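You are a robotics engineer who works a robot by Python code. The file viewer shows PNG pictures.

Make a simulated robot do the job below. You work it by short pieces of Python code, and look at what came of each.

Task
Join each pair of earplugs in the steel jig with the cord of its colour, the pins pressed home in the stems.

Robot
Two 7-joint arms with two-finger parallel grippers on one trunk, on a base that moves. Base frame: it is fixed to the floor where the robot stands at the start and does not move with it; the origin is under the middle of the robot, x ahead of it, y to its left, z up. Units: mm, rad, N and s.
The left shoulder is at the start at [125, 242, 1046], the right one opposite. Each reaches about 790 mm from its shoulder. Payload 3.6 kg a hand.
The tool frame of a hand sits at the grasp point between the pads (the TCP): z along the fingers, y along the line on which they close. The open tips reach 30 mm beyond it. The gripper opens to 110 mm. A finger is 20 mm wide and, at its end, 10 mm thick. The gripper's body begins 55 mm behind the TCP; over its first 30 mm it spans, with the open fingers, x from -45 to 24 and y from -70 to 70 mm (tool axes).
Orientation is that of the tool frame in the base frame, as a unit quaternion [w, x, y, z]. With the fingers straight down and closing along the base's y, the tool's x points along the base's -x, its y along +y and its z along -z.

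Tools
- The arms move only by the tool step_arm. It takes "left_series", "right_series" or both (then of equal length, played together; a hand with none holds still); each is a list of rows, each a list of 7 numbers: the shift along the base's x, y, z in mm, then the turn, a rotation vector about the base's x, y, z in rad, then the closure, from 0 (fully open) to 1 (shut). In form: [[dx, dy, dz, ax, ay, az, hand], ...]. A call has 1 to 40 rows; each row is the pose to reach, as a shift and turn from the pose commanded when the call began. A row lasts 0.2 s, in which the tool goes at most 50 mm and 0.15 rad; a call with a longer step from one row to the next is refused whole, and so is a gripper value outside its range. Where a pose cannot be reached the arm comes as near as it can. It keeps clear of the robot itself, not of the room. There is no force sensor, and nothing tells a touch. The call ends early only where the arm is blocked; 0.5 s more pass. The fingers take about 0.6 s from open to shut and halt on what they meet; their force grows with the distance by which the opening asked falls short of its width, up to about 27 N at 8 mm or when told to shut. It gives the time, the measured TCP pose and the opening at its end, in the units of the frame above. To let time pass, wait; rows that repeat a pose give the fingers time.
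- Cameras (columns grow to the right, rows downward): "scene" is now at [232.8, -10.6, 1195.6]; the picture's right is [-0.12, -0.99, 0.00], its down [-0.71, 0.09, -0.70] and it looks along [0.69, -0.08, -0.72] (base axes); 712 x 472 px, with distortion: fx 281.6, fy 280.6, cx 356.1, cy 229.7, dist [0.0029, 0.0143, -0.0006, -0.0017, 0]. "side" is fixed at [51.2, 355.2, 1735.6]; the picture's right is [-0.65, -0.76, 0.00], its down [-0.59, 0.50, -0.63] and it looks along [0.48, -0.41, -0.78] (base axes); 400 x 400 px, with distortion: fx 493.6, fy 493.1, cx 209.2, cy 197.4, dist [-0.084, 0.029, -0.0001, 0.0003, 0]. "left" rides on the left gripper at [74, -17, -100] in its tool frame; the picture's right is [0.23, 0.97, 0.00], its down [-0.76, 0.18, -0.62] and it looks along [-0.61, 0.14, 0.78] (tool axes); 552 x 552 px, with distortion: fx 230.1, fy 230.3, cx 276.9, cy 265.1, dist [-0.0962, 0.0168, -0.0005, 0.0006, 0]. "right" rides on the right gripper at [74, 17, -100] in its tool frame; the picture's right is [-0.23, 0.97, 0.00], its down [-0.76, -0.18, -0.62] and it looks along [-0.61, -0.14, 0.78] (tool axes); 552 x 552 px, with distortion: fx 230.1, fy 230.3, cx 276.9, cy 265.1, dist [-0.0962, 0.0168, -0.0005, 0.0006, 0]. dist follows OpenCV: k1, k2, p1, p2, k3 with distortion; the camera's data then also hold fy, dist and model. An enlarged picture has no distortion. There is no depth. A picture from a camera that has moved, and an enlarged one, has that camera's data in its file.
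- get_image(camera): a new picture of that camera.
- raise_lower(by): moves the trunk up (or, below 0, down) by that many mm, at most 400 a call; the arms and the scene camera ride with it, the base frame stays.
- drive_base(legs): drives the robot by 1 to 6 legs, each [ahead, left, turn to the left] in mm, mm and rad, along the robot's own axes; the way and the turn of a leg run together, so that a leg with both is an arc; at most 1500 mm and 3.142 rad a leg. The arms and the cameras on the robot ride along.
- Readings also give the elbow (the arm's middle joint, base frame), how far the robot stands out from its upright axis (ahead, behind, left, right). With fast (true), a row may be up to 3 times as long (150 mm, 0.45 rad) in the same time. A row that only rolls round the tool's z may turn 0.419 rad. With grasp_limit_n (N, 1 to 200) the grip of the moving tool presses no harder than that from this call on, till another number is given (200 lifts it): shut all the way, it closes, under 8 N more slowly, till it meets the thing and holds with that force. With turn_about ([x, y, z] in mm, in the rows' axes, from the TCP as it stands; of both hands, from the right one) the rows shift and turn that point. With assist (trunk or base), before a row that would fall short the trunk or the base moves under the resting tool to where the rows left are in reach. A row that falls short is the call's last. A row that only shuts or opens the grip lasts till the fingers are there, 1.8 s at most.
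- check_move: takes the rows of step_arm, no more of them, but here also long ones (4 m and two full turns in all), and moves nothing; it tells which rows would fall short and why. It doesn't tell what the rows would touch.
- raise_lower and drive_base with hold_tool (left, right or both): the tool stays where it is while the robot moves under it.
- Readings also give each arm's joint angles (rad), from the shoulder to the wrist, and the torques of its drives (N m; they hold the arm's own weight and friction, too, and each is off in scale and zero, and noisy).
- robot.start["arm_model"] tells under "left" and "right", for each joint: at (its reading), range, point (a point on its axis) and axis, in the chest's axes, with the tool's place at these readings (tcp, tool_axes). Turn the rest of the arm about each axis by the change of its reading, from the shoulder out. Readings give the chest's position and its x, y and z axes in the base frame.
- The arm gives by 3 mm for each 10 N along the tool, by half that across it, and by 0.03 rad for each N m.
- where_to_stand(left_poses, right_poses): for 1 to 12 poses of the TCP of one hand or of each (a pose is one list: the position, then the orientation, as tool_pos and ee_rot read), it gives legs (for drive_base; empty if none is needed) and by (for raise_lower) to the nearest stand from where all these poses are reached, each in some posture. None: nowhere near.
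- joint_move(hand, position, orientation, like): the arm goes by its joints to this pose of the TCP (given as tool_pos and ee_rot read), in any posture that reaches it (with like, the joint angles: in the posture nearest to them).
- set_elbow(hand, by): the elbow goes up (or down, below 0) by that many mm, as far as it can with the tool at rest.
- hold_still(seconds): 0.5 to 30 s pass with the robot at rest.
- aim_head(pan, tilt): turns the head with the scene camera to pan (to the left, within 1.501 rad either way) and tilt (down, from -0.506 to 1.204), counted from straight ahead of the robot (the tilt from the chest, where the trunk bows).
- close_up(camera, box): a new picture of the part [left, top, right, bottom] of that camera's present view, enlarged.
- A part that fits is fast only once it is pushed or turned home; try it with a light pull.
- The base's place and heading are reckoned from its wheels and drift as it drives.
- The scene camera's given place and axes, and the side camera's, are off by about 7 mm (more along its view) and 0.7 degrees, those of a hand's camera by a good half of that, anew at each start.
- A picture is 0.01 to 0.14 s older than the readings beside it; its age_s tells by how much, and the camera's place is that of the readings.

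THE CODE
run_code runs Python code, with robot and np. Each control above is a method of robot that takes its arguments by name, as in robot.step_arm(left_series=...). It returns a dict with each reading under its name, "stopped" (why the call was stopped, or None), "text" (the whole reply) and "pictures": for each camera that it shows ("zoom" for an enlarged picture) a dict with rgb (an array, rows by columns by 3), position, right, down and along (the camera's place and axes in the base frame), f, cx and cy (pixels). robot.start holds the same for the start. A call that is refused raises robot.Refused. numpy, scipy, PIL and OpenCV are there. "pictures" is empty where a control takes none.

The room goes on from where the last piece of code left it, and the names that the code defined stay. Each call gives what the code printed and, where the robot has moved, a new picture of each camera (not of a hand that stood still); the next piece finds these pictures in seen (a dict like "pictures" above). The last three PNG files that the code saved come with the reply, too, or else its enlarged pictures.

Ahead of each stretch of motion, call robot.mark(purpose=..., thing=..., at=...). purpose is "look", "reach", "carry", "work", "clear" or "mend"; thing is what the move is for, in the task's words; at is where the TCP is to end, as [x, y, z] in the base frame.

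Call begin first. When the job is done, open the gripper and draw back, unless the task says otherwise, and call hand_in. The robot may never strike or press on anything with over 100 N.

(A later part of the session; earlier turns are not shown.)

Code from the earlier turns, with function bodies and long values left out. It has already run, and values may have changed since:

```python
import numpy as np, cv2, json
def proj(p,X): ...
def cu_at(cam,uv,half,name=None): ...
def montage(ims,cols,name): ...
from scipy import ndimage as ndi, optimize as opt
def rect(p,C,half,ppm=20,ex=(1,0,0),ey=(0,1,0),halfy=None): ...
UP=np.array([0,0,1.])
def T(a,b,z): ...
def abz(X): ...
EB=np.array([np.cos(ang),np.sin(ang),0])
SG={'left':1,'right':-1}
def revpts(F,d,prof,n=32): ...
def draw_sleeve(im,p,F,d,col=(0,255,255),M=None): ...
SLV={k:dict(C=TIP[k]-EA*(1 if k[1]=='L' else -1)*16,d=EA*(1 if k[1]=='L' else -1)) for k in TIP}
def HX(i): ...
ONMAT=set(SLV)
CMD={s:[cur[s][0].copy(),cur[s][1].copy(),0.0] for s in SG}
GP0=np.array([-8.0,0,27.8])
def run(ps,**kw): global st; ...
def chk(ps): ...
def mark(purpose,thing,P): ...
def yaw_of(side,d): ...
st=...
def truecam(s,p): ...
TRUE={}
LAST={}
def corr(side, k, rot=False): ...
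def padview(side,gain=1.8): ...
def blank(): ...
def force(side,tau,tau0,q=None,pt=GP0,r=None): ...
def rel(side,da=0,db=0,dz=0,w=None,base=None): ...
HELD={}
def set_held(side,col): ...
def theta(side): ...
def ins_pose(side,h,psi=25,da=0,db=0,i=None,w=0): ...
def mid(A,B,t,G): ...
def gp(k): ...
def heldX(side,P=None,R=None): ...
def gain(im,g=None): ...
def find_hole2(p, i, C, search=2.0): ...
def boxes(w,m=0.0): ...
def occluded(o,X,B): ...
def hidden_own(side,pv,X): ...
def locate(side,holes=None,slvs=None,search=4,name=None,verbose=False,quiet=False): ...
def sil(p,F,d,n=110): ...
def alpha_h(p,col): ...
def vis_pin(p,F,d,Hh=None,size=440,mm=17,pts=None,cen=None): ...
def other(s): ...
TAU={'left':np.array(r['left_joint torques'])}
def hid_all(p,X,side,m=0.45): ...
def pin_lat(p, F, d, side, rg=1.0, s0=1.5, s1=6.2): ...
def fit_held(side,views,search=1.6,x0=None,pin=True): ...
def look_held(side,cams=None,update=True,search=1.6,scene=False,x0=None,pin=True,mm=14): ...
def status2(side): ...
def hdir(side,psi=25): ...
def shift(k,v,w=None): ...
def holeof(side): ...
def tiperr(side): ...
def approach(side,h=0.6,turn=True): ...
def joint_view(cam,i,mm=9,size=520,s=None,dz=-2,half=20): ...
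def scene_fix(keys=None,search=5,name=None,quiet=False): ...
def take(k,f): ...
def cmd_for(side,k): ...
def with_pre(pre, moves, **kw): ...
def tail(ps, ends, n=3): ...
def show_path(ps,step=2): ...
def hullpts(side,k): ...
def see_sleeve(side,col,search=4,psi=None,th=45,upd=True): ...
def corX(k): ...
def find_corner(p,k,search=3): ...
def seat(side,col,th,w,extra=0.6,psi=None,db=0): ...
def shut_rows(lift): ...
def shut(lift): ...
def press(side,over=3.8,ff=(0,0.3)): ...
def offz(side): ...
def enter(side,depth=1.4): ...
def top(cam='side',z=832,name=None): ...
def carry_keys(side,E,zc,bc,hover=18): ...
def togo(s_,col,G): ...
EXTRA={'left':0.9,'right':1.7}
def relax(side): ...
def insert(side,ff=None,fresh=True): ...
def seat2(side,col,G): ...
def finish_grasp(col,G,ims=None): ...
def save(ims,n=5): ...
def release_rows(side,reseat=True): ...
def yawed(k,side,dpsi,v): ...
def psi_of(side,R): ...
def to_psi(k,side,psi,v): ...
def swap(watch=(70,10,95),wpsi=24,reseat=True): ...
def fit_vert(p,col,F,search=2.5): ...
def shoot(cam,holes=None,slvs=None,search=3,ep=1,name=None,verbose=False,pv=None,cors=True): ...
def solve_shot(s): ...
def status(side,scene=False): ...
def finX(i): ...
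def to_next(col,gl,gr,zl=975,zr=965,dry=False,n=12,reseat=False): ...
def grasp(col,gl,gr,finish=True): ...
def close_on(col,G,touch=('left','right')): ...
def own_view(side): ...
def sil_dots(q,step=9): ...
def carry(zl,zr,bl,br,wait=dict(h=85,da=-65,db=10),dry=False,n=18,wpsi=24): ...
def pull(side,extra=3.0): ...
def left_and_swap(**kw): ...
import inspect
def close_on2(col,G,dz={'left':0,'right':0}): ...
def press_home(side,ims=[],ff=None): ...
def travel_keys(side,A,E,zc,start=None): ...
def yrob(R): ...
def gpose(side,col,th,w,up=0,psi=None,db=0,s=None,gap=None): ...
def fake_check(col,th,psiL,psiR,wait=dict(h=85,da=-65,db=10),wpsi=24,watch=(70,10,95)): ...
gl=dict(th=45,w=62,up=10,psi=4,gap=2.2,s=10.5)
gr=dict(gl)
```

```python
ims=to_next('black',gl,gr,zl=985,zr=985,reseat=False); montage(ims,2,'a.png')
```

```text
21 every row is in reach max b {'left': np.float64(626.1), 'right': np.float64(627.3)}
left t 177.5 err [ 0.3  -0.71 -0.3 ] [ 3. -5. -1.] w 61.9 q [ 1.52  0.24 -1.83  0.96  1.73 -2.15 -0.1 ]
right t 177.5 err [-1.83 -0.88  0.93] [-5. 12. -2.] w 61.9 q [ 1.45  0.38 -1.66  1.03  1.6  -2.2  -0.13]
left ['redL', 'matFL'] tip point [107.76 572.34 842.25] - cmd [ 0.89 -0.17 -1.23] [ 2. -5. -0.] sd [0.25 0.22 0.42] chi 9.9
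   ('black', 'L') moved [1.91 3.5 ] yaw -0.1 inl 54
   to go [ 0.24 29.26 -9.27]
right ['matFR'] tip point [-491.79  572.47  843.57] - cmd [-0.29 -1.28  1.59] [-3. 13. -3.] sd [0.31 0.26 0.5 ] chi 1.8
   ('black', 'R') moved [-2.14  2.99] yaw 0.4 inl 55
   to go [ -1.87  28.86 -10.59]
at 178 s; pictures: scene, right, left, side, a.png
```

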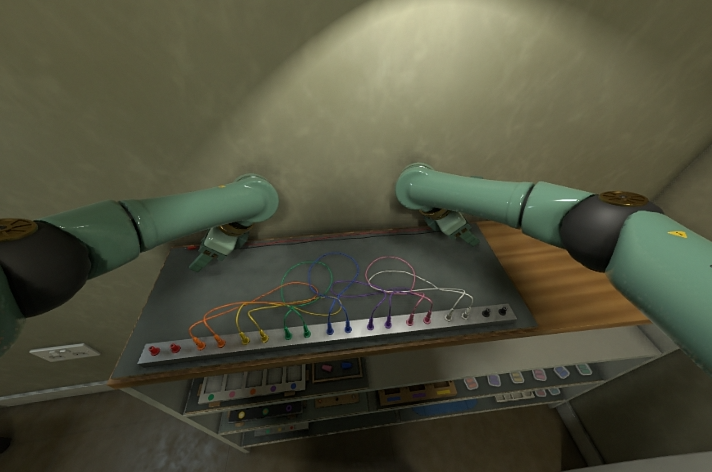

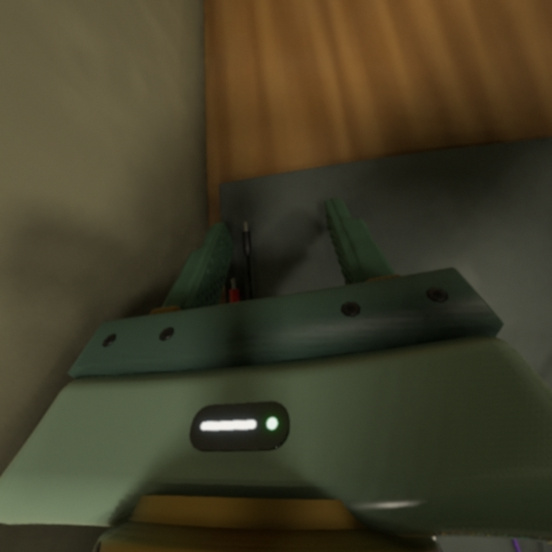

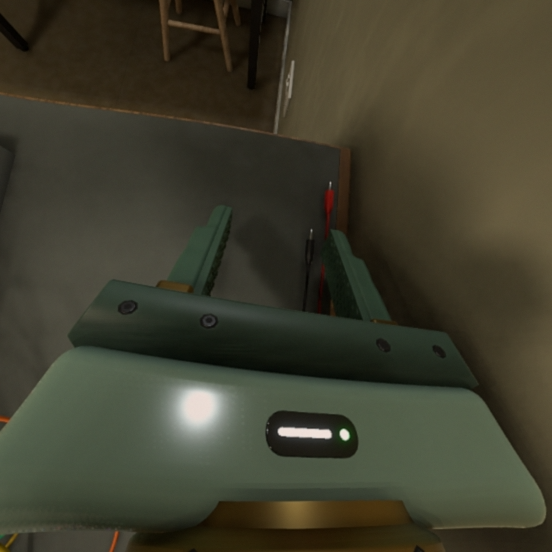

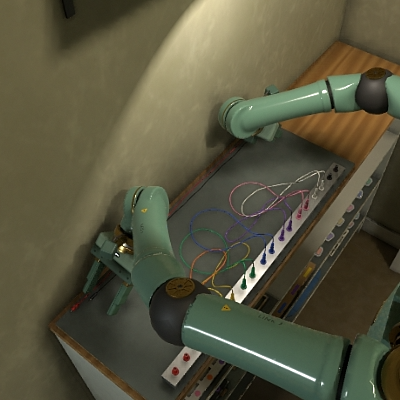

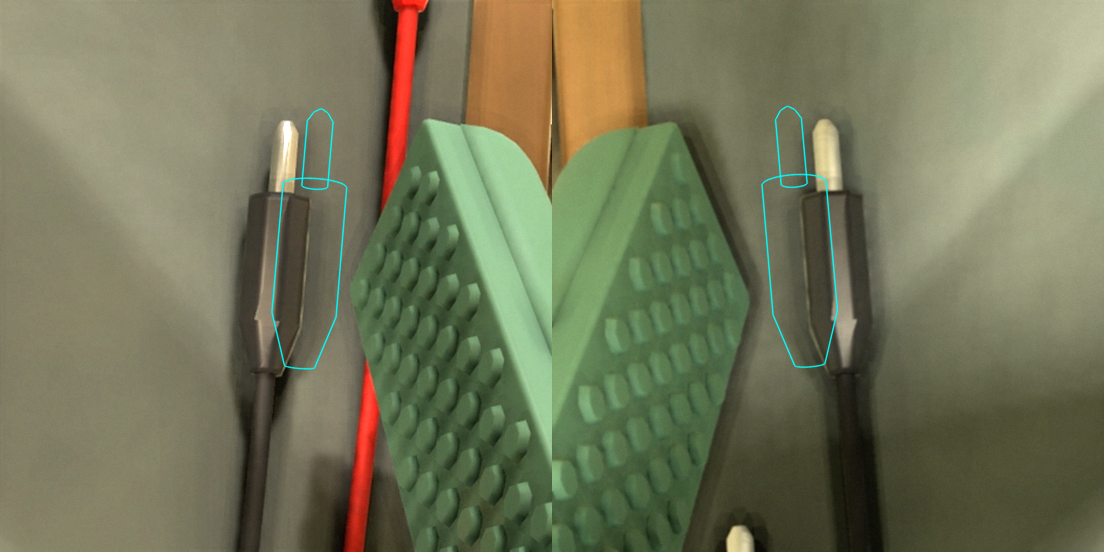

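```python
def bp(p,uv,z=833.06):
    r=p['along']+p['right']*(uv[0]-p['cx'])/p['f']+p['down']*(uv[1]-p['cy'])/p['f']; return p['position']+r*(z-p['position'][2])/r[2]
def black_fit(p,F,d,search=6):
    # template of a bright pin and a dark sleeve, over a grid of places and yaws
    g=cv2.GaussianBlur(p['rgb'].astype(np.float32).mean(2),(0,0),1.0); g=np.log(g+3)
    from scipy.ndimage import map_coordinates
    def samp(X): uv=proj(p,X); return map_coordinates(g,[uv[:,1],uv[:,0]],order=1,mode='nearest')
    def score(x,fine):
        ey=np.cross(UP,d); dd=d*np.cos(x[2])+ey*np.sin(x[2]); Fx=F-8*d+x[0]*d+x[1]*ey+8*dd
        v=Fx-p['position']; n=np.cross(v,dd); n/=np.linalg.norm(n); e=0.3 if fine else 0.6
        s1=np.arange(1.6,6.6,0.5)[:,None]; sc=0
        for sg in(1,-1):
            sc+=np.mean(samp(Fx+s1*dd+sg*n*(1.3-e))-samp(Fx+s1*dd+sg*n*(1.3+e)))
            s2=np.arange(-12,-0.5,1.0)[:,None]; sc+=np.mean(samp(Fx+s2*dd+sg*n*(3.2+e))-samp(Fx+s2*dd+sg*n*(3.2-e)))*1.0
            s3=np.arange(-23,-19.4,0.7)[:,None]; sc+=np.mean(samp(Fx+s3*dd+sg*n*(1.1+e*1.5))-samp(Fx+s3*dd+sg*n*(1.1-e*1.5)))*0.7
        l=np.array([-.3,0,.3])[:,None]; sc+=1.2*np.mean(samp(Fx+(7.9-e)*dd+l*n)-samp(Fx+(7.9+e)*dd+l*n))
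        return sc,Fx,dd
    best=max(((score([u,v,y],0)[0],u,v,y) for u in np.arange(-search,search+.1,0.6) for v in np.arange(-search,search+.1,0.6) for y in YAWS))
    f=opt.minimize(lambda x:-score([x[0],x[1],x[2]/10],1)[0],[best[1],best[2],best[3]*10],method='Nelder-Mead',options=dict(initial_simplex=np.array([best[1],best[2],best[3]*10])+np.r_[np.zeros((1,3)),np.eye(3)*0.3],xatol=0.01,fatol=1e-3))
    x=[f.x[0],f.x[1],f.x[2]/10]; sc,Fx,dd=score(x,1)
    return dict(F=Fx,d=dd,C=Fx-8*dd,shift=np.array(x),inl=round(sc,2))
YAWS=[-0.04,0,0.04]
def see_black(side,search=5,th=45,psi=None):
    k=('black',side[0].upper()); v=SLV[k]; s=LAST[side]
    p=truecam(s,cu_at(side,proj(truecam(s,s['pv']),v['C']),38)); f=black_fit(p,v['C']+8*v['d'],v['d'],search)
    print('  ',k,'moved',abz(f['C']-v['C'])[:2],'yaw',np.degrees(f['shift'][2]).round(1),'score',f['inl'],'at',abz(f['C'])); take(k,f)
    P,R=TRUE[side]; print('   to go',abz(gp(gpose(side,'black',th,10,psi=psi))-P-R@GP0),'yaw of sleeve',np.round(yaw_of(side,f['d']),1))
    im=gain(p['rgb']); draw_sleeve(im,p,f['F'],f['d']); return im
ims=[see_black(s_,psi=4) for s_ in SG]; montage(ims,2,'a.png')
```

```text
('black', 'L') moved [-1.65 -2.68] yaw 3.4 score 2.87 at [107.5  598.93 833.06]
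   to go [-1.4  26.64 -9.27] yaw of sleeve -3.2
   ('black', 'R') moved [ 1.8  -3.67] yaw -0.1 score 3.28 at [-493.    597.68  833.06]
   to go [ -0.07  25.19 -10.59] yaw of sleeve 0.7
at 178 s; pictures: a.png
```

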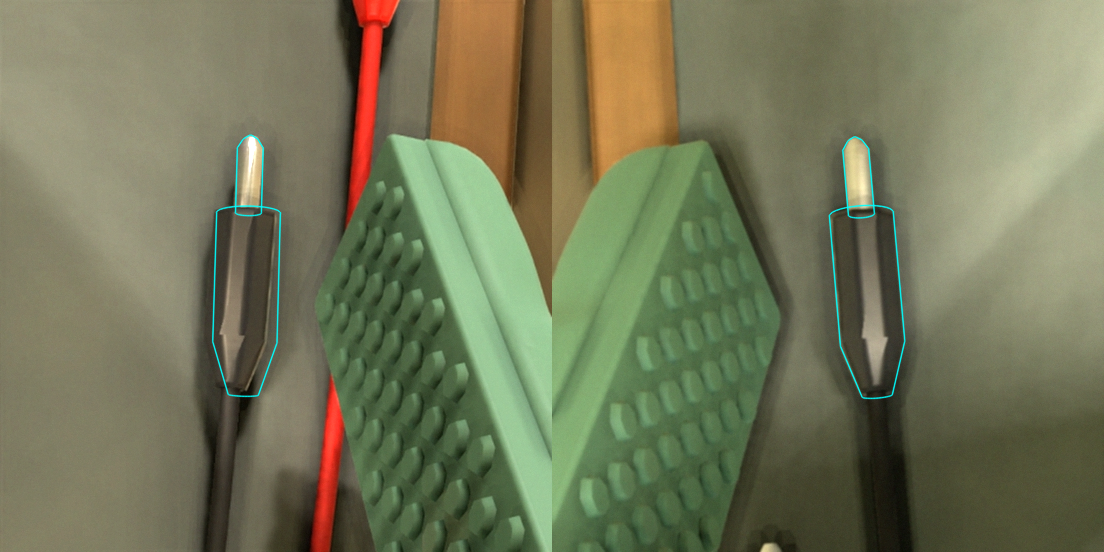

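```python
def zoomat(side,X,half=38): s=LAST[side]; return truecam(s,cu_at(side,proj(truecam(s,s['pv']),X),half))
def set_tail(side,p,uv):
    v=SLV['black',side[0].upper()]; tip=v['C']+16*v['d']; t=bp(p,uv); d=tip-t; print('length',np.linalg.norm(d).round(1)); d/=np.linalg.norm(d); v['d']=d; v['C']=tip-16*d
Cold={'left':T(107.5+1.65,598.93+2.68,833.06),'right':T(-493-1.8,597.68+3.67,833.06)}
pL=zoomat('left',Cold['left']); pR=zoomat('right',Cold['right'])
set_tail('left',pL,(231,392)); print(abz(SLV['black','L']['C']),yaw_of('left',SLV['black','L']['d']))
print('red cord L',[abz(bp(pL,u,830.9)) for u in((373,40),(362,150),(331,410),(322,540))])
print('wall L',[abz(bp(pL,u,827.0)) for u in((523,5),(514,190))],'mat edge',[abz(bp(pL,u,829.6)) for u in((437,5),(431,130))])
print('wall R',[abz(bp(pR,(u[0]-552,u[1]),827.0)) for u in((587,5),(596,175))],'mat edge',[abz(bp(pR,(u[0]-552,u[1]),829.6)) for u in((672,5),(678,135))])
ims=[]
for s_,p in(('left',pL),('right',pR)):
    v=SLV['black',s_[0].upper()]; im=gain(p['rgb']); draw_sleeve(im,p,v['C']+8*v['d'],v['d']); ims.append(im)
    P,R=TRUE[s_]; print(s_,'sleeve in tool',R.T@(v['C']-P),'half opening',st[s_+'_width']/2)
montage(ims,2,'a.png')
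```

```text
length 26.4
[107.48 598.19 833.06] -0.5473676224142698
red cord L [array([136.13, 611.07, 830.9 ]), array([124.22, 610.79, 830.9 ]), array([ 96.75, 609.6 , 830.9 ]), array([ 83.46, 609.71, 830.9 ])]
wall L [array([144.06, 629.3 , 827.  ]), array([123.36, 629.66, 827.  ])] mat edge [array([141.5 , 618.37, 829.6 ]), array([127.82, 618.7 , 829.6 ])]
wall R [array([-529.89,  628.54,  827.  ]), array([-510.83,  628.61,  827.  ])] mat edge [array([-527.25,  617.75,  829.6 ]), array([-513.02,  617.99,  829.6 ])]
left sleeve in tool [-13.29  25.85  35.34] half opening 30.95
right sleeve in tool [-13.28 -25.08  37.33] half opening 30.95
at 178 s; pictures: a.png
```

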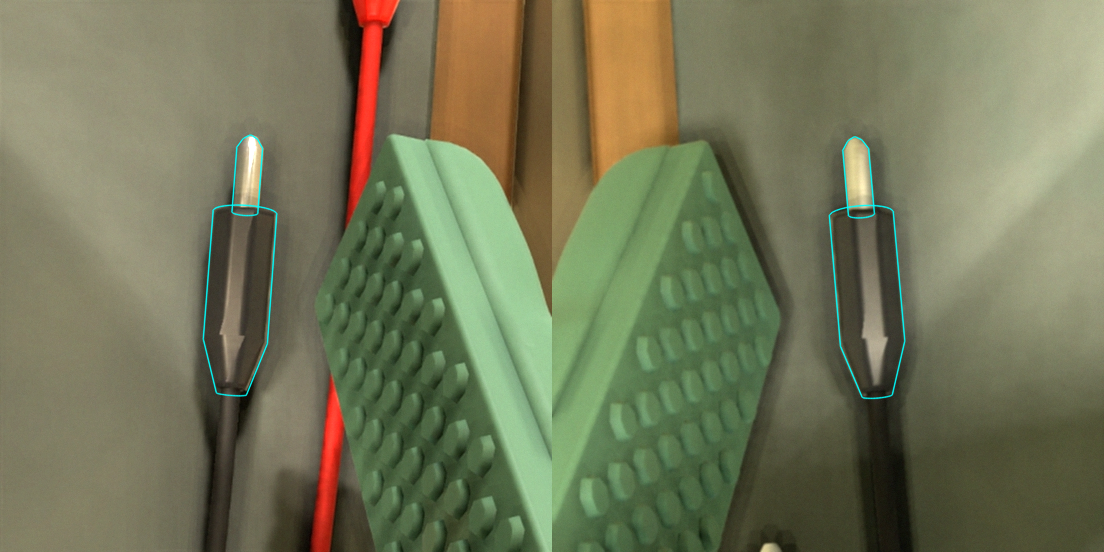

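```python
def sweep_rows(side,col,G,over=False,wend=14,h=2.9,low=0.5,back=2.5):
    k=corr(side,gpose(side,col,G['th'],G['w'],psi=G['psi'],gap=G['gap'],s=G['s']),rot=True); z0=(gp(CMD[side])-gp(k))[2]; y=yrob(k[1]); W=G['w']; lag=0.3 if side=='left' else 0.6
    ws=np.linspace(W,wend,int(np.ceil((W-wend)/10))+1)[1:]; n=len(ws); R=[]
    if over:
        R=[((z0+h)/2,0,W),(h,0,W),(h,3.5,W),(h,7,W)]; R+=[(low+(h-low)*max(0,1-(i+0.5)/2),7+(back-7)*(i+1)/n,w) for i,w in enumerate(ws)]
    else:
        R=[(z0*0.7,0,W),(z0*0.4,0,W),(low+1.2,0,W),(low,0,W)]; R+=[(low,back*(i+1)/n,w) for i,w in enumerate(ws)]
    return [shift(k,UP*(z-lag)+y*dy,w) for z,dy,w in R]
G={'left':dict(gl,gap=2.0),'right':dict(gr,gap=2.0)}
ps={s_:sweep_rows(s_,'black',G[s_],over=s_=='left') for s_ in SG}
for s_ in SG: print(s_,[(abz(gp(p)).round(1).tolist(),round((1-p[2])*110,1)) for p in ps[s_]], max(np.array([abz(x) for x in hullpts(s_,p)]).max(0)[1] for p in ps[s_]))
print(chk(ps))
```

```text
left [([105.7, 572.7, 840.0], 62.0), ([105.7, 572.7, 836.8], 62.0), ([106.0, 569.2, 836.8], 62.0), ([106.2, 565.7, 836.8], 62.0), ([106.2, 566.6, 836.2], 52.4), ([106.1, 567.5, 835.0], 42.8), ([106.0, 568.4, 834.4], 33.2), ([106.0, 569.3, 834.4], 23.6), ([105.9, 570.2, 834.4], 14.0)] 625.8841038816038
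right [([-491.9, 573.2, 838.2], 62.0), ([-491.9, 573.2, 835.0], 62.0), ([-491.9, 573.2, 832.5], 62.0), ([-491.9, 573.2, 831.3], 62.0), ([-491.9, 572.7, 831.3], 52.4), ([-491.9, 572.2, 831.3], 42.8), ([-492.0, 571.7, 831.3], 33.2), ([-492.0, 571.2, 831.3], 23.6), ([-492.0, 570.7, 831.3], 14.0)] 626.6854710366306
every row is in reach
at 178 s; pictures: scene, side
```

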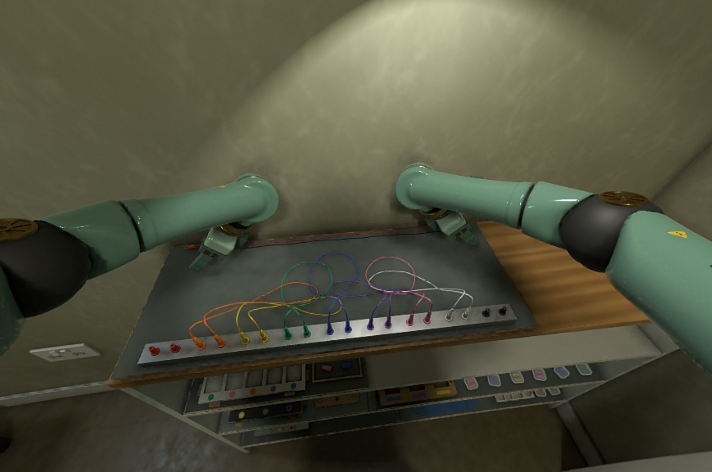

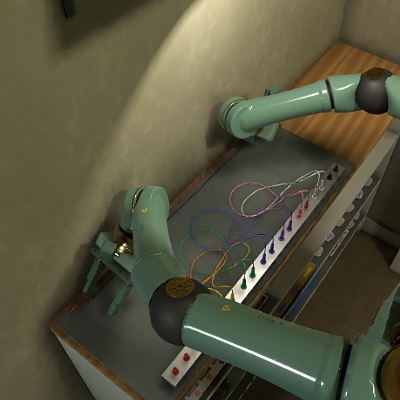

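```python
mark('reach','ends of the black cord',ps['right'][-1][0])
r=run(ps)
YAWS=list(np.arange(-0.36,0.37,0.06))
ims=[]
for s_ in SG:
    print(s_,'force',force(s_,r[s_+'_joint torques'],TAU[s_])[0])
    locate(s_,None,[q for q in sorted(ONMAT) if q[1]==s_[0].upper() and q[0]!='black'])
    P,R=TRUE[s_]; v=SLV['black',s_[0].upper()]; y=-yrob(R); off=(v['C']-P)@y; v['C']=v['C']-y*(off-3.5)*[1,1,0]
    ims.append(see_black(s_,search=5,psi=4))
montage(ims,2,'a.png')
```

```text
left t 180.4 err [ 0.14 -0.59 -0.95] [ 3. -3. -4.] w 14.0 q [ 1.5   0.23 -1.83  0.95  1.71 -2.13 -0.1 ]
right t 180.4 err [-0.35 -1.19  2.07] [-2.  7. -4.] w 13.6 q [ 1.43  0.37 -1.67  1.03  1.58 -2.18 -0.13]
left force [-0.66 -0.28  0.75]
left ['redL', 'matFL'] tip point [105.56 569.62 833.17] - cmd [-0.36 -0.56 -1.24] [ 1. -3. -4.] sd [0.27 0.23 0.41] chi 15.6
   ('black', 'L') moved [-5.26 -3.06] yaw 13.2 score 4.42 at [104.04 570.35 833.06]
   to go [-2.63  0.95 -0.19] yaw of sleeve -13.8
right force [0.93 1.21 2.14]
right ['matFR'] tip point [-490.65  569.18  833.51] - cmd [ 1.4  -1.56  2.21] [-5. 12. -3.] sd [0.32 0.27 0.49] chi 2.7
   ('black', 'R') moved [ 4.79 -3.66] yaw -13.2 score 4.43 at [-489.95  569.32  833.06]
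   to go [ 1.82  0.35 -0.53] yaw of sleeve -12.5
at 180 s; pictures: scene, right, left, side, a.png
```

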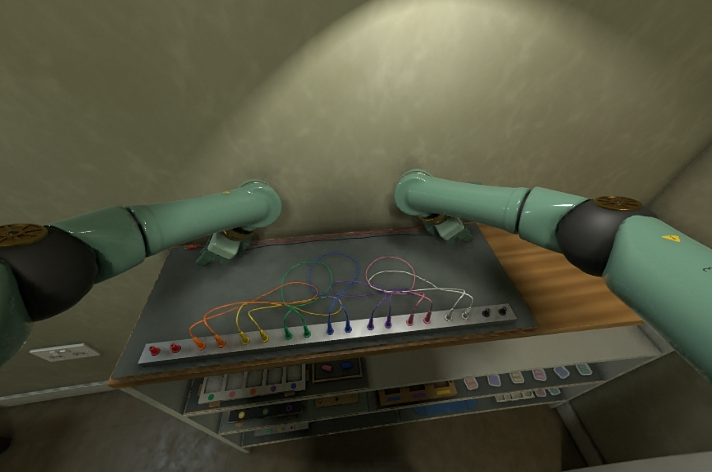

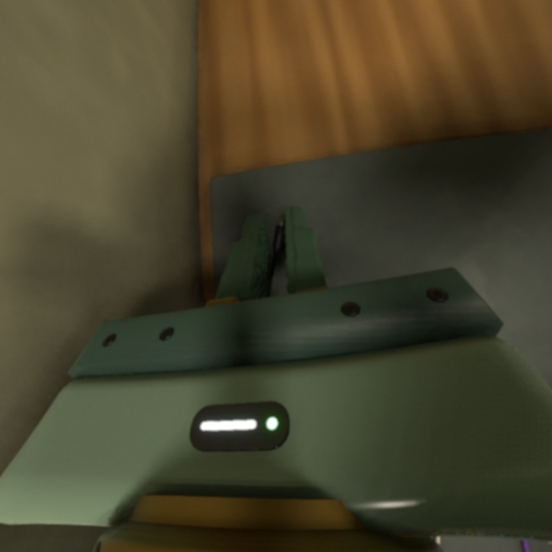

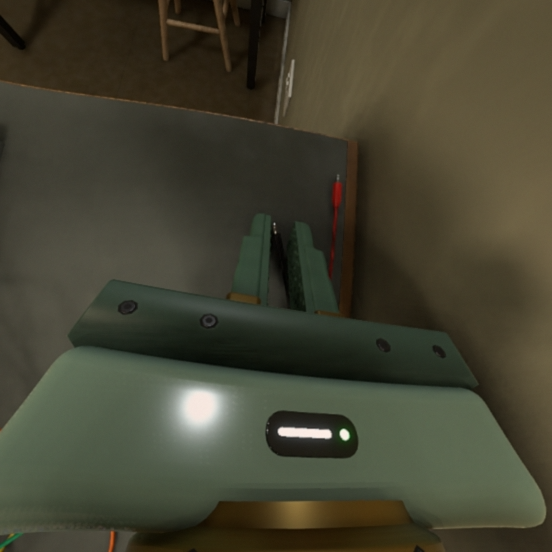

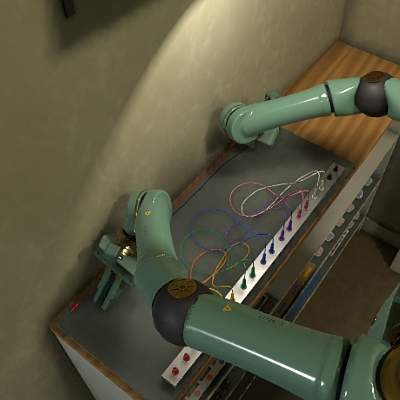

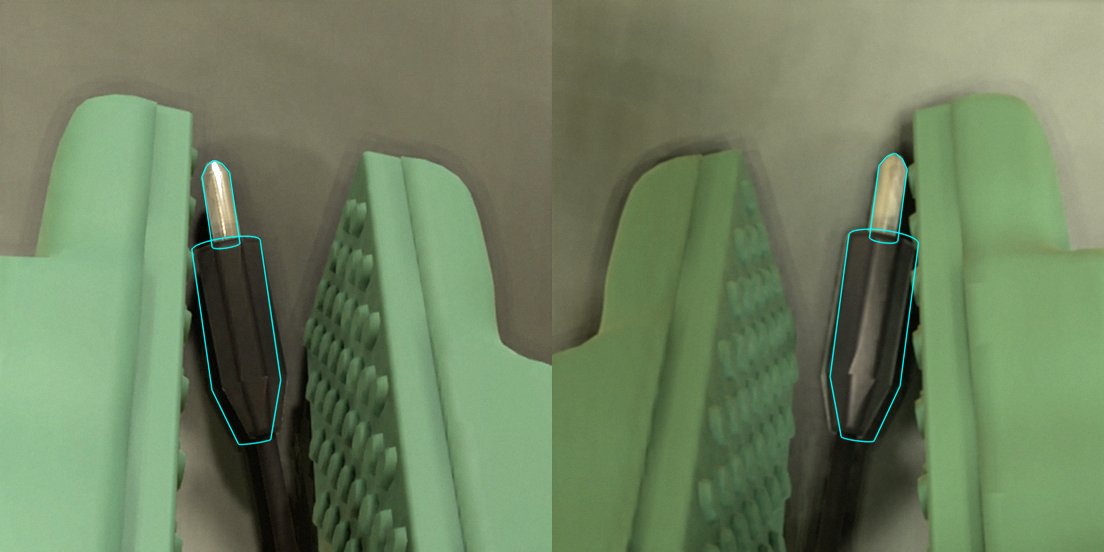

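```python
def adjust_close(col,th,psi,s=9.8,w=14):
    ps={}
    for s_ in SG:
        kt=gpose(s_,col,th,w,psi=psi,s=s); k=corr(s_,kt,rot=True); k=(k[0],k[1],CMD[s_][2]); A=CMD[s_]; ex=EXTRA[s_]*(1.3 if s_=='left' else 0.8)
        g=gp(k); m=mid(A,k,0.7,gp(A)*0.3+g*0.7+UP*0.2)
        ps[s_]=[m,shift(k,-UP*ex*0.3),shift(k,-UP*ex),shift(k,-UP*ex,0)]; ps[s_+'t']=kt
        print(s_,'shift',abz(g-gp(A)),'max b',np.array([abz(x) for x in hullpts(s_,kt)]).max(0)[1])
    kts={s_:ps.pop(s_+'t') for s_ in SG}; t=chk(ps)
    if 'every row' not in t: print('NOT MOVED',t); return False
    r=run(ps)
    for s_ in SG:
        print(s_,'force',force(s_,r[s_+'_joint torques'],TAU[s_])[0]); TRUE[s_]=kts[s_][:2]; set_held(s_,col)
    return all(4.0<r[s_+'_width']<6.5 for s_ in SG)
print(adjust_close('black',45,2))
montage([own_view('left'),own_view('right')],2,'a.png')
```

```text
left shift [-3.4   1.15 -0.19] max b 625.483508532676
right shift [ 2.6   0.52 -0.53] max b 624.4163170281562
left t 181.7 err [-1.08 -2.29  0.68] [ 0.  3. -3.] w 5.3 q [ 1.49  0.19 -1.82  0.87  1.72 -2.14 -0.09]
right t 181.7 err [-0.91 -2.12  3.94] [-5.  5. -0.] w 5.1 q [ 1.43  0.35 -1.67  0.99  1.59 -2.19 -0.11]
left force [-0.57  0.32  3.81]
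left held F [-0.95  0.   34.74] theta 45.0
right force [-0.63  1.43  6.2 ]
right held F [-0.94  0.   34.74] theta 45.0
True
at 182 s; pictures: scene, right, left, side, a.png
```

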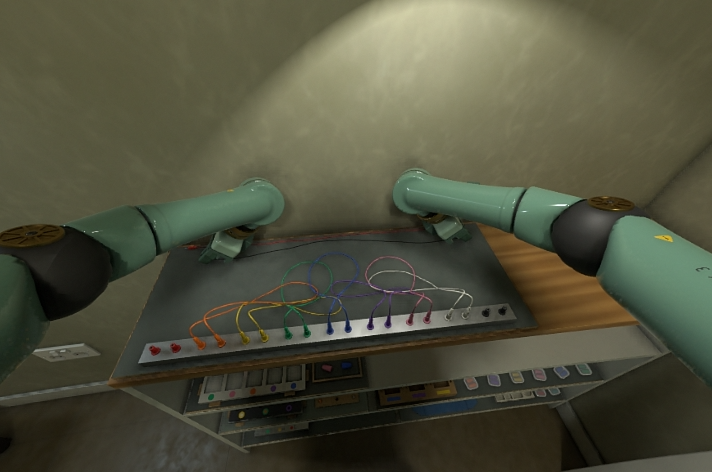

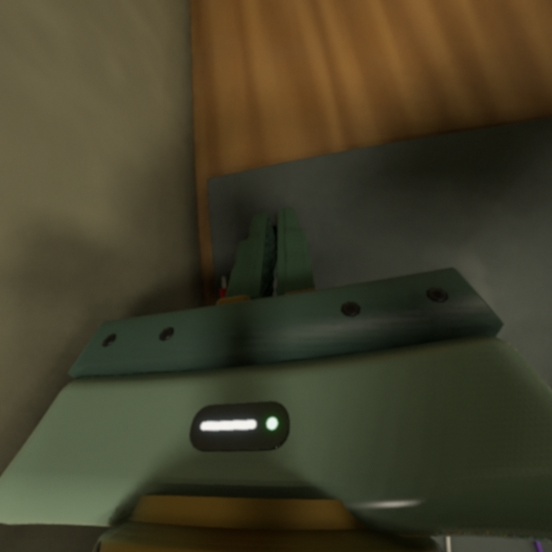

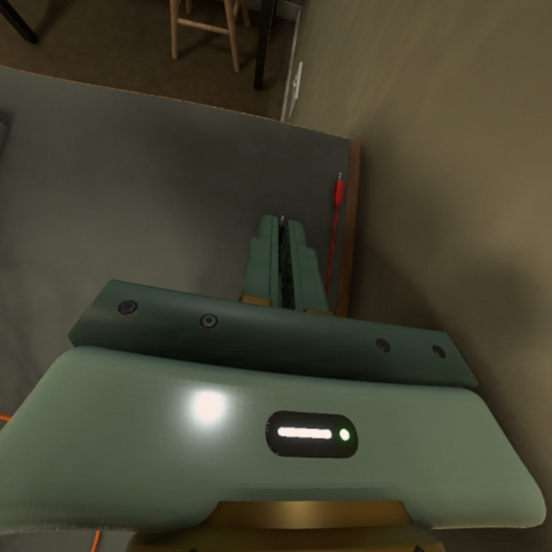

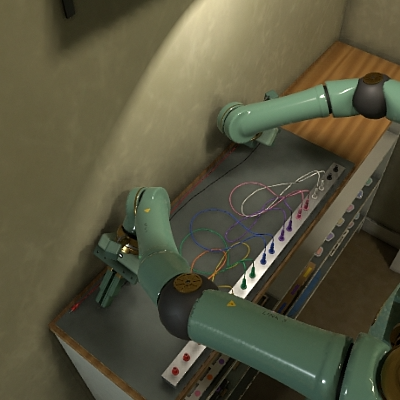

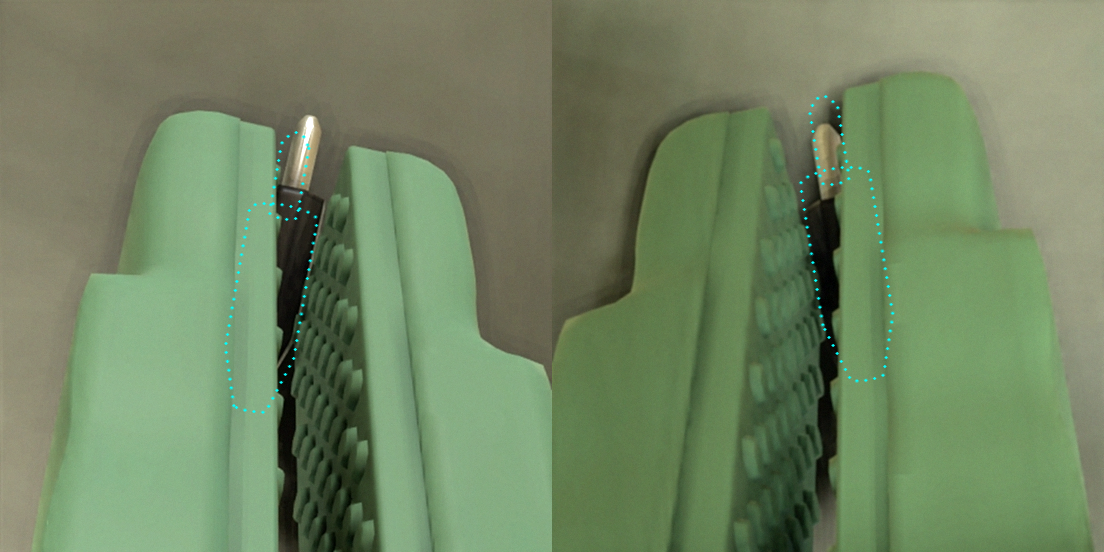

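```python
HELD['left']['F']=HELD['left']['F']+1.8*HELD['left']['d']; HELD['right']['F']=HELD['right']['F']-2.9*HELD['right']['d']
PSI={'left':36,'right':25}
carry(990,985,520,520,dry=True)
montage([own_view('left'),own_view('right')],2,'a.png')
```

```text
29 every row is in reach max b {'left': np.float64(626.1), 'right': np.float64(626.2)} span grows by 0.0
0 (array([103., 571., 846.]), 'maxb', np.float64(626.0)) (array([-489.,  571.,  839.]), 'maxb', np.float64(626.0))
3 (array([ 85., 549., 934.]), 'maxb', np.float64(604.0)) (array([-489.,  562.,  893.]), 'maxb', np.float64(616.0))
6 (array([ 23., 539., 968.]), 'maxb', np.float64(592.0)) (array([-488.,  540.,  937.]), 'maxb', np.float64(595.0))
9 (array([-84., 528., 987.]), 'maxb', np.float64(577.0)) (array([-493.,  521.,  957.]), 'maxb', np.float64(574.0))
12 (array([-185.,  513.,  990.]), 'maxb', np.float64(555.0)) (array([-505.,  498.,  973.]), 'maxb', np.float64(549.0))
15 (array([-286.,  494.,  990.]), 'maxb', np.float64(531.0)) (array([-519.,  474.,  983.]), 'maxb', np.float64(521.0))
18 (array([-376.,  477.,  990.]), 'maxb', np.float64(506.0)) (array([-529.,  447.,  985.]), 'maxb', np.float64(490.0))
21 (array([-437.,  399.,  979.]), 'maxb', np.float64(421.0)) (array([-536.,  415.,  978.]), 'maxb', np.float64(453.0))
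24 (array([-445.,  365.,  921.]), 'maxb', np.float64(383.0)) (array([-542.,  381.,  964.]), 'maxb', np.float64(414.0))
27 (array([-445.,  365.,  890.]), 'maxb', np.float64(383.0)) (array([-542.,  376.,  962.]), 'maxb', np.float64(409.0))
at 182 s; pictures: scene, side, a.png
```

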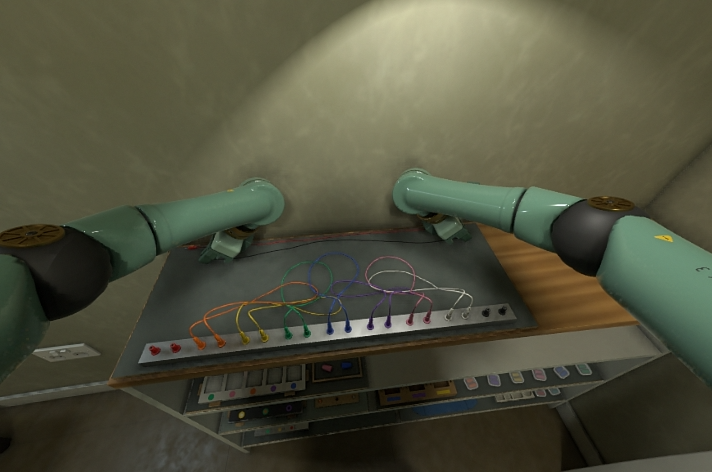

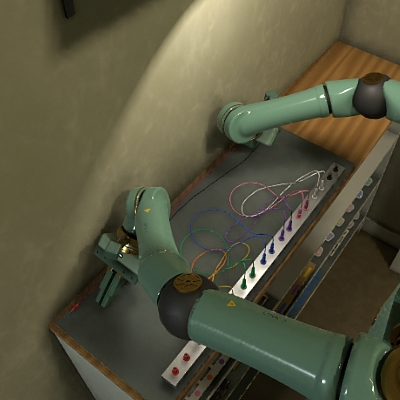

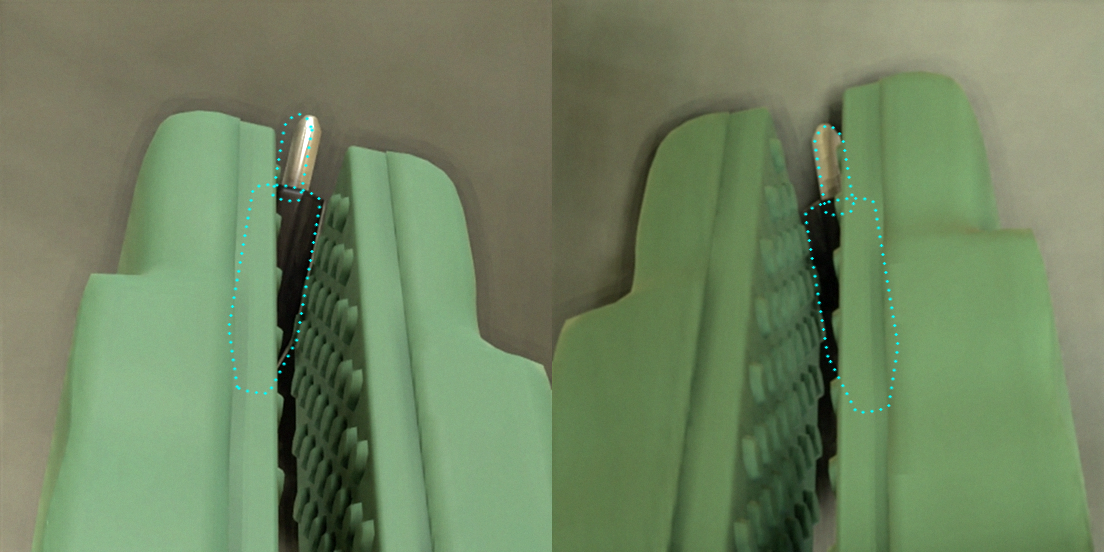

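```python
src=inspect.getsource(fit_held).replace("[1.5,0.6,0.12,0.08,0.012]","PRI[side]")
exec(src); PRI={'left':[1.5,0.6,0.3,0.08,0.06],'right':[1.5,0.6,0.12,0.08,0.015]}
h=HELD['left']; C=h['F']-11.5*h['d']; d=h['d']+np.array([0,0.048,0]); d/=np.linalg.norm(d); h['d']=d; h['F']=C+11.5*d
im0=own_view('left')
ims=carry(990,985,520,520); save([im0]+ims)
```

```text
29 every row is in reach max b {'left': np.float64(626.1), 'right': np.float64(626.2)} span grows by 0.0
left t 188.6 err [-0.39  0.5  -2.08] [ 3. -2.  1.] w 5.3 q [ 1.33 -0.22 -1.7   1.54  0.88 -1.2   1.4 ]
right t 188.6 err [-0.84 -2.52  1.69] [ 1. 13. -7.] w 5.0 q [ 1.17  1.72 -1.29  1.94  2.62 -1.07 -0.99]
left [16, 17, 's15'] tip point [-444.88  365.29  885.62] - cmd [ 0.37  0.14 -1.53] [ 3. -2.  3.] sd [0.35 0.31 0.18] chi 11.7
right [17, 'matNR'] tip point [-542.26  374.93  962.65] - cmd [ 0.07 -1.2   0.69] [  1.  13. -10.] sd [0.32 0.23 0.31] chi 27.9
left in hand: along 0.01 out 0.11 y -0.04 pitch -0.025 yaw -0.022 pts [7, 64] pin [(np.float64(-0.01), 2, 0.24), (np.float64(0.01), 2, 0.33)]
   tip - hole [ 0.35 -0.23  2.97] lean (a,b) [-35.  -9.] theta 46.4
at 189 s; pictures: scene, right, left, side, a.png
```

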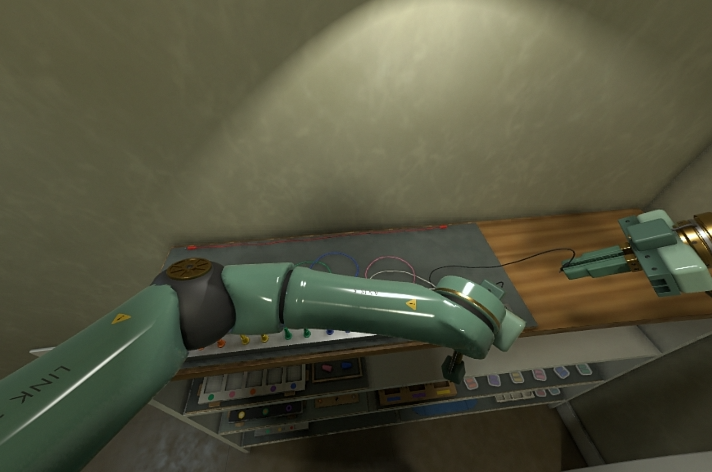

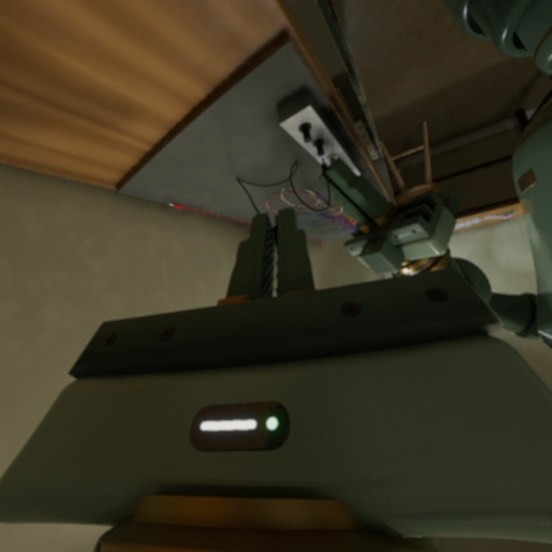

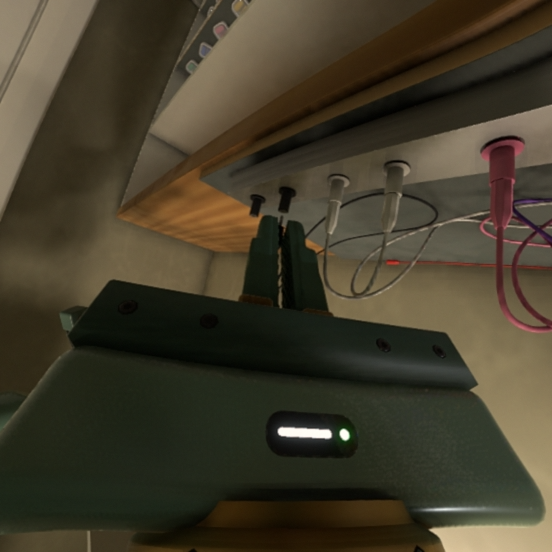

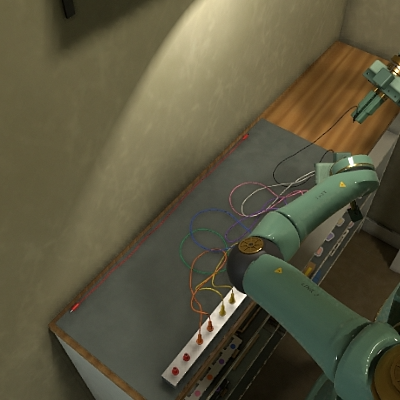

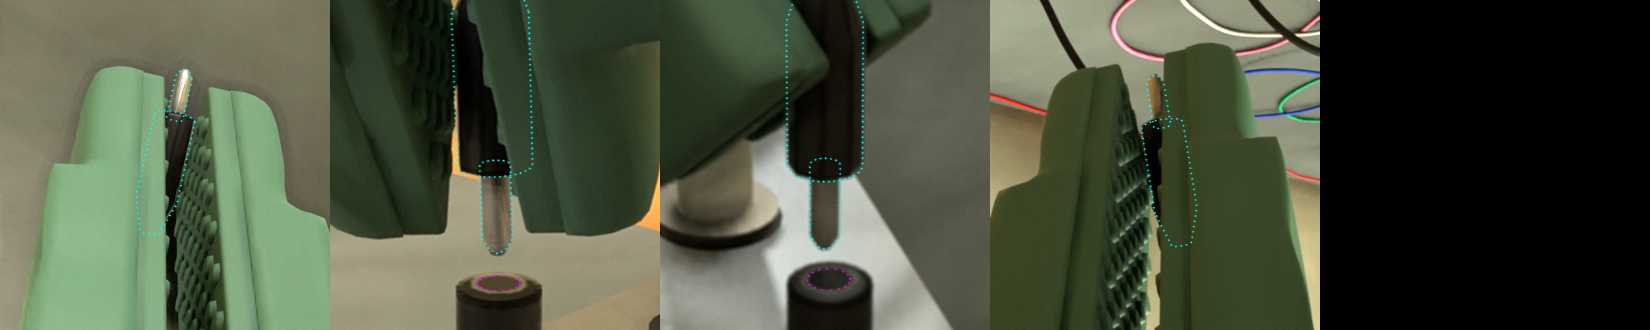

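```python
look_held('left')
left_and_swap()
```

```text
left in hand: along 0.01 out 0.00 y 0.01 pitch -0.000 yaw -0.001 pts [7, 64] pin [(np.float64(-0.0), 2, 0.23), (np.float64(0.01), 2, 0.34)]
   tip - hole [ 0.34 -0.24  2.96] lean (a,b) [-36. -10.] theta 46.4
left t 189.7 err [-1.61  0.99 -1.12] [-1. -1.  1.] w 5.3 q [ 1.34 -0.25 -1.71  1.52  0.9  -1.23  1.39]
   force [-1.51 -0.45  2.61]
left [17, 's14'] tip point [-446.04  365.63  880.92] - cmd [-0.27  0.4  -0.98] [-2. -1.  2.] sd [0.37 0.3  0.18] chi 7.2
right [17, 'matNR'] tip point [-542.29  374.88  962.99] - cmd [ 0.04 -1.25  1.03] [  0.  14. -10.] sd [0.34 0.23 0.31] chi 29.9
left in hand: along -0.20 out 0.42 y 0.05 pitch 0.002 yaw -0.008 pts [7, 64] pin [(np.float64(-0.03), 2, 0.17), (np.float64(0.01), 2, 0.24)]
   tip - hole [ 0.23  0.05 -1.55] lean (a,b) [-2. -2.] theta 46.3
left t 191.2 err [-0.66 -1.04  3.43] [-7. -4. -0.] w 5.3 q [ 1.33 -0.25 -1.73  1.5   0.87 -1.2   1.4 ]
   force [ 2.31 -1.14 10.79]
left [17] tip point [-446.44  365.71  873.58] - cmd [-0.44  0.33  3.23] [-8. -5.  3.] sd [0.47 0.35 0.19] chi 1.4
   tip - hole [-0.25  0.24 -8.9 ]
   deflection 4.5
left t 192.0 err [-1.01 -0.82 -2.48] [0. 5. 1.] w 5.3 q [ 1.33 -0.25 -1.73  1.5   0.9  -1.21  1.39]
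left [] tip point [-445.1   365.14  873.53] - cmd [ 0.9  -0.24 -3.23] [0. 8. 3.] sd [0.6 0.6 0.6] chi 0.0
   tip - hole [ 1.33 -0.48 -8.94]
   pull force [ 1.64 -0.58 -2.52] rose by -0.04
True
left t 194.9 err [-1.37  0.57 -0.43] [ 0. -1.  0.] w 11.8 q [ 1.53  0.03 -1.58  1.83  1.21 -1.2   1.14]
right t 194.9 err [ 0.86 -2.24  0.63] [-1. 10. -4.] w 5.0 q [ 1.03  1.59 -1.4   2.06  2.31 -0.67 -1.01]
right ['matNR', 's15'] tip point [-474.83  364.8   881.13] - cmd [ 2.   -1.43  0.96] [-1.  9. -6.] sd [0.22 0.23 0.34] chi 10.5
left [17, 's14'] tip point [-377.26  376.63  969.52] - cmd [-1.26  1.25 -1.09] [-0. -2.  4.] sd [0.43 0.26 0.36] chi 6.8
right in hand: along -0.08 out 0.73 y -0.00 pitch -0.063 yaw -0.002 pts [4, 57] pin [(np.float64(0.06), 1, 0.13), (np.float64(0.02), 2, 0.09)]
   tip - hole [ 2.99 -0.25  3.27] lean (a,b) [51. 30.] theta 48.6
at 195 s; pictures: scene, right, left, side, a.png
```

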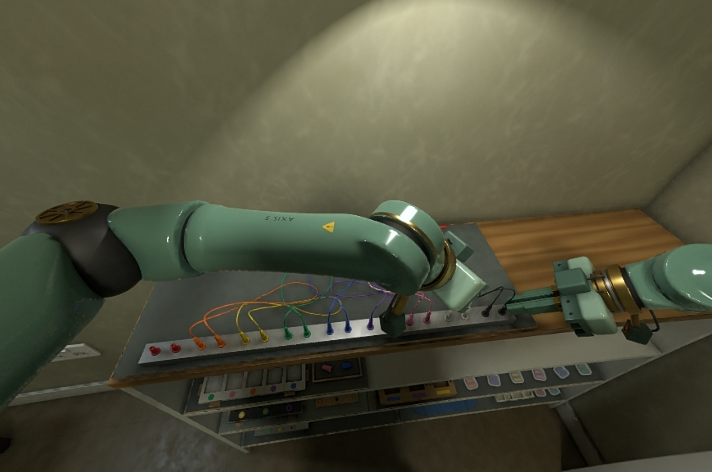

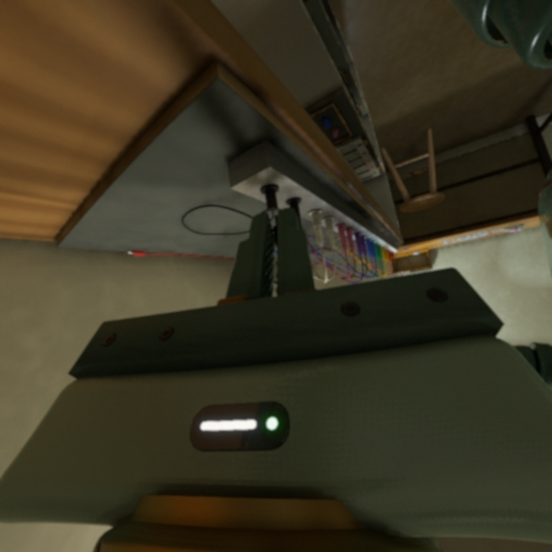

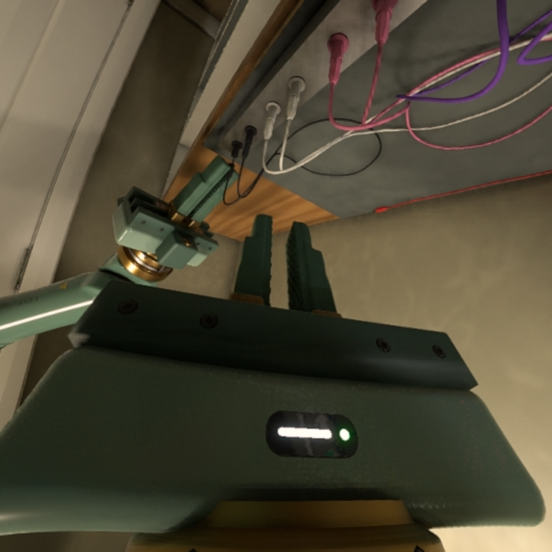

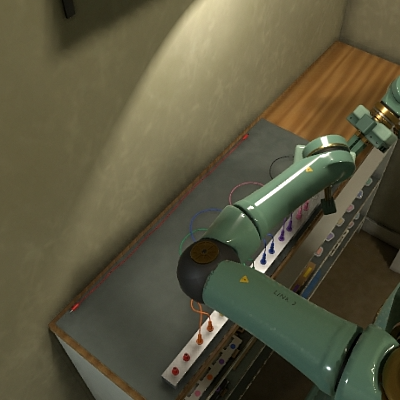

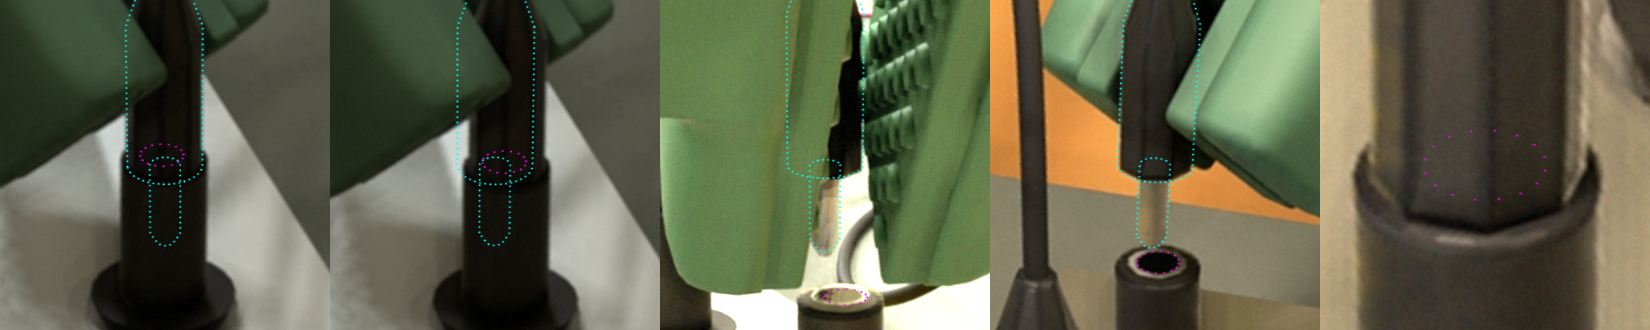

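```python
def big_views(side,mm=9,size=720,dz=2.0):
    i=holeof(side); F,d=heldX(side,*TRUE[side]); out=[]; geo=[]
    for c in (side,other(side)):
        s=LAST[c]; C=HX(i)+UP*dz; p=truecam(s,cu_at(c,proj(truecam(s,s['pv']),C),24))
        v=C-p['position']; v/=np.linalg.norm(v); e1=np.cross(v,UP); e1/=np.linalg.norm(e1); e2=np.cross(v,e1); ppm=size/(2*mm)
        im=rect(p,C,mm,ppm,e1,e2).astype(np.float32); im=np.uint8(np.clip((im/np.percentile(im,99.5))**0.7*255,0,255)).copy(); n=im.shape[0]//2
        def to(X):
            X=np.atleast_2d(X)-p['position']; Y=X*(((C-p['position'])@v)/(X@v))[:,None]+p['position']-C; return np.stack([Y@e1,Y@e2],1)*ppm+n
        for q in to(revpts(HX(i),UP,[(0,1.85),(0,3.6)],16)): cv2.circle(im,tuple(np.int32(q*16)),20,(255,0,255),-1,cv2.LINE_AA,4)
        for q in to(np.array([F+t*d for t in np.arange(-4,8.1,1)])): cv2.circle(im,tuple(np.int32(q*16)),20,(0,255,255),-1,cv2.LINE_AA,4)
        print(c,'e1',abz(e1),'e2',abz(e2),'hole px',to(HX(i))[0].round(),'tip px',to(F+8*d)[0].round(),'face px',to(F)[0].round(),'px/mm',ppm); out.append(im); geo.append((e1,e2,ppm))
    montage(out,2,'a.png'); return geo
geo=big_views('right',dz=4,mm=10)
```

```text
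right e1 [-0.54  0.84  0.  ] e2 [-0.28 -0.18 -0.94] hole px [360. 494.] tip px [296. 356.] face px [295.  90.] px/mm 36.0
left e1 [-0.29 -0.96  0.  ] e2 [ 0.49 -0.15 -0.86] hole px [360. 483.] tip px [337. 437.] face px [350. 179.] px/mm 36.0
at 195 s; pictures: a.png
```

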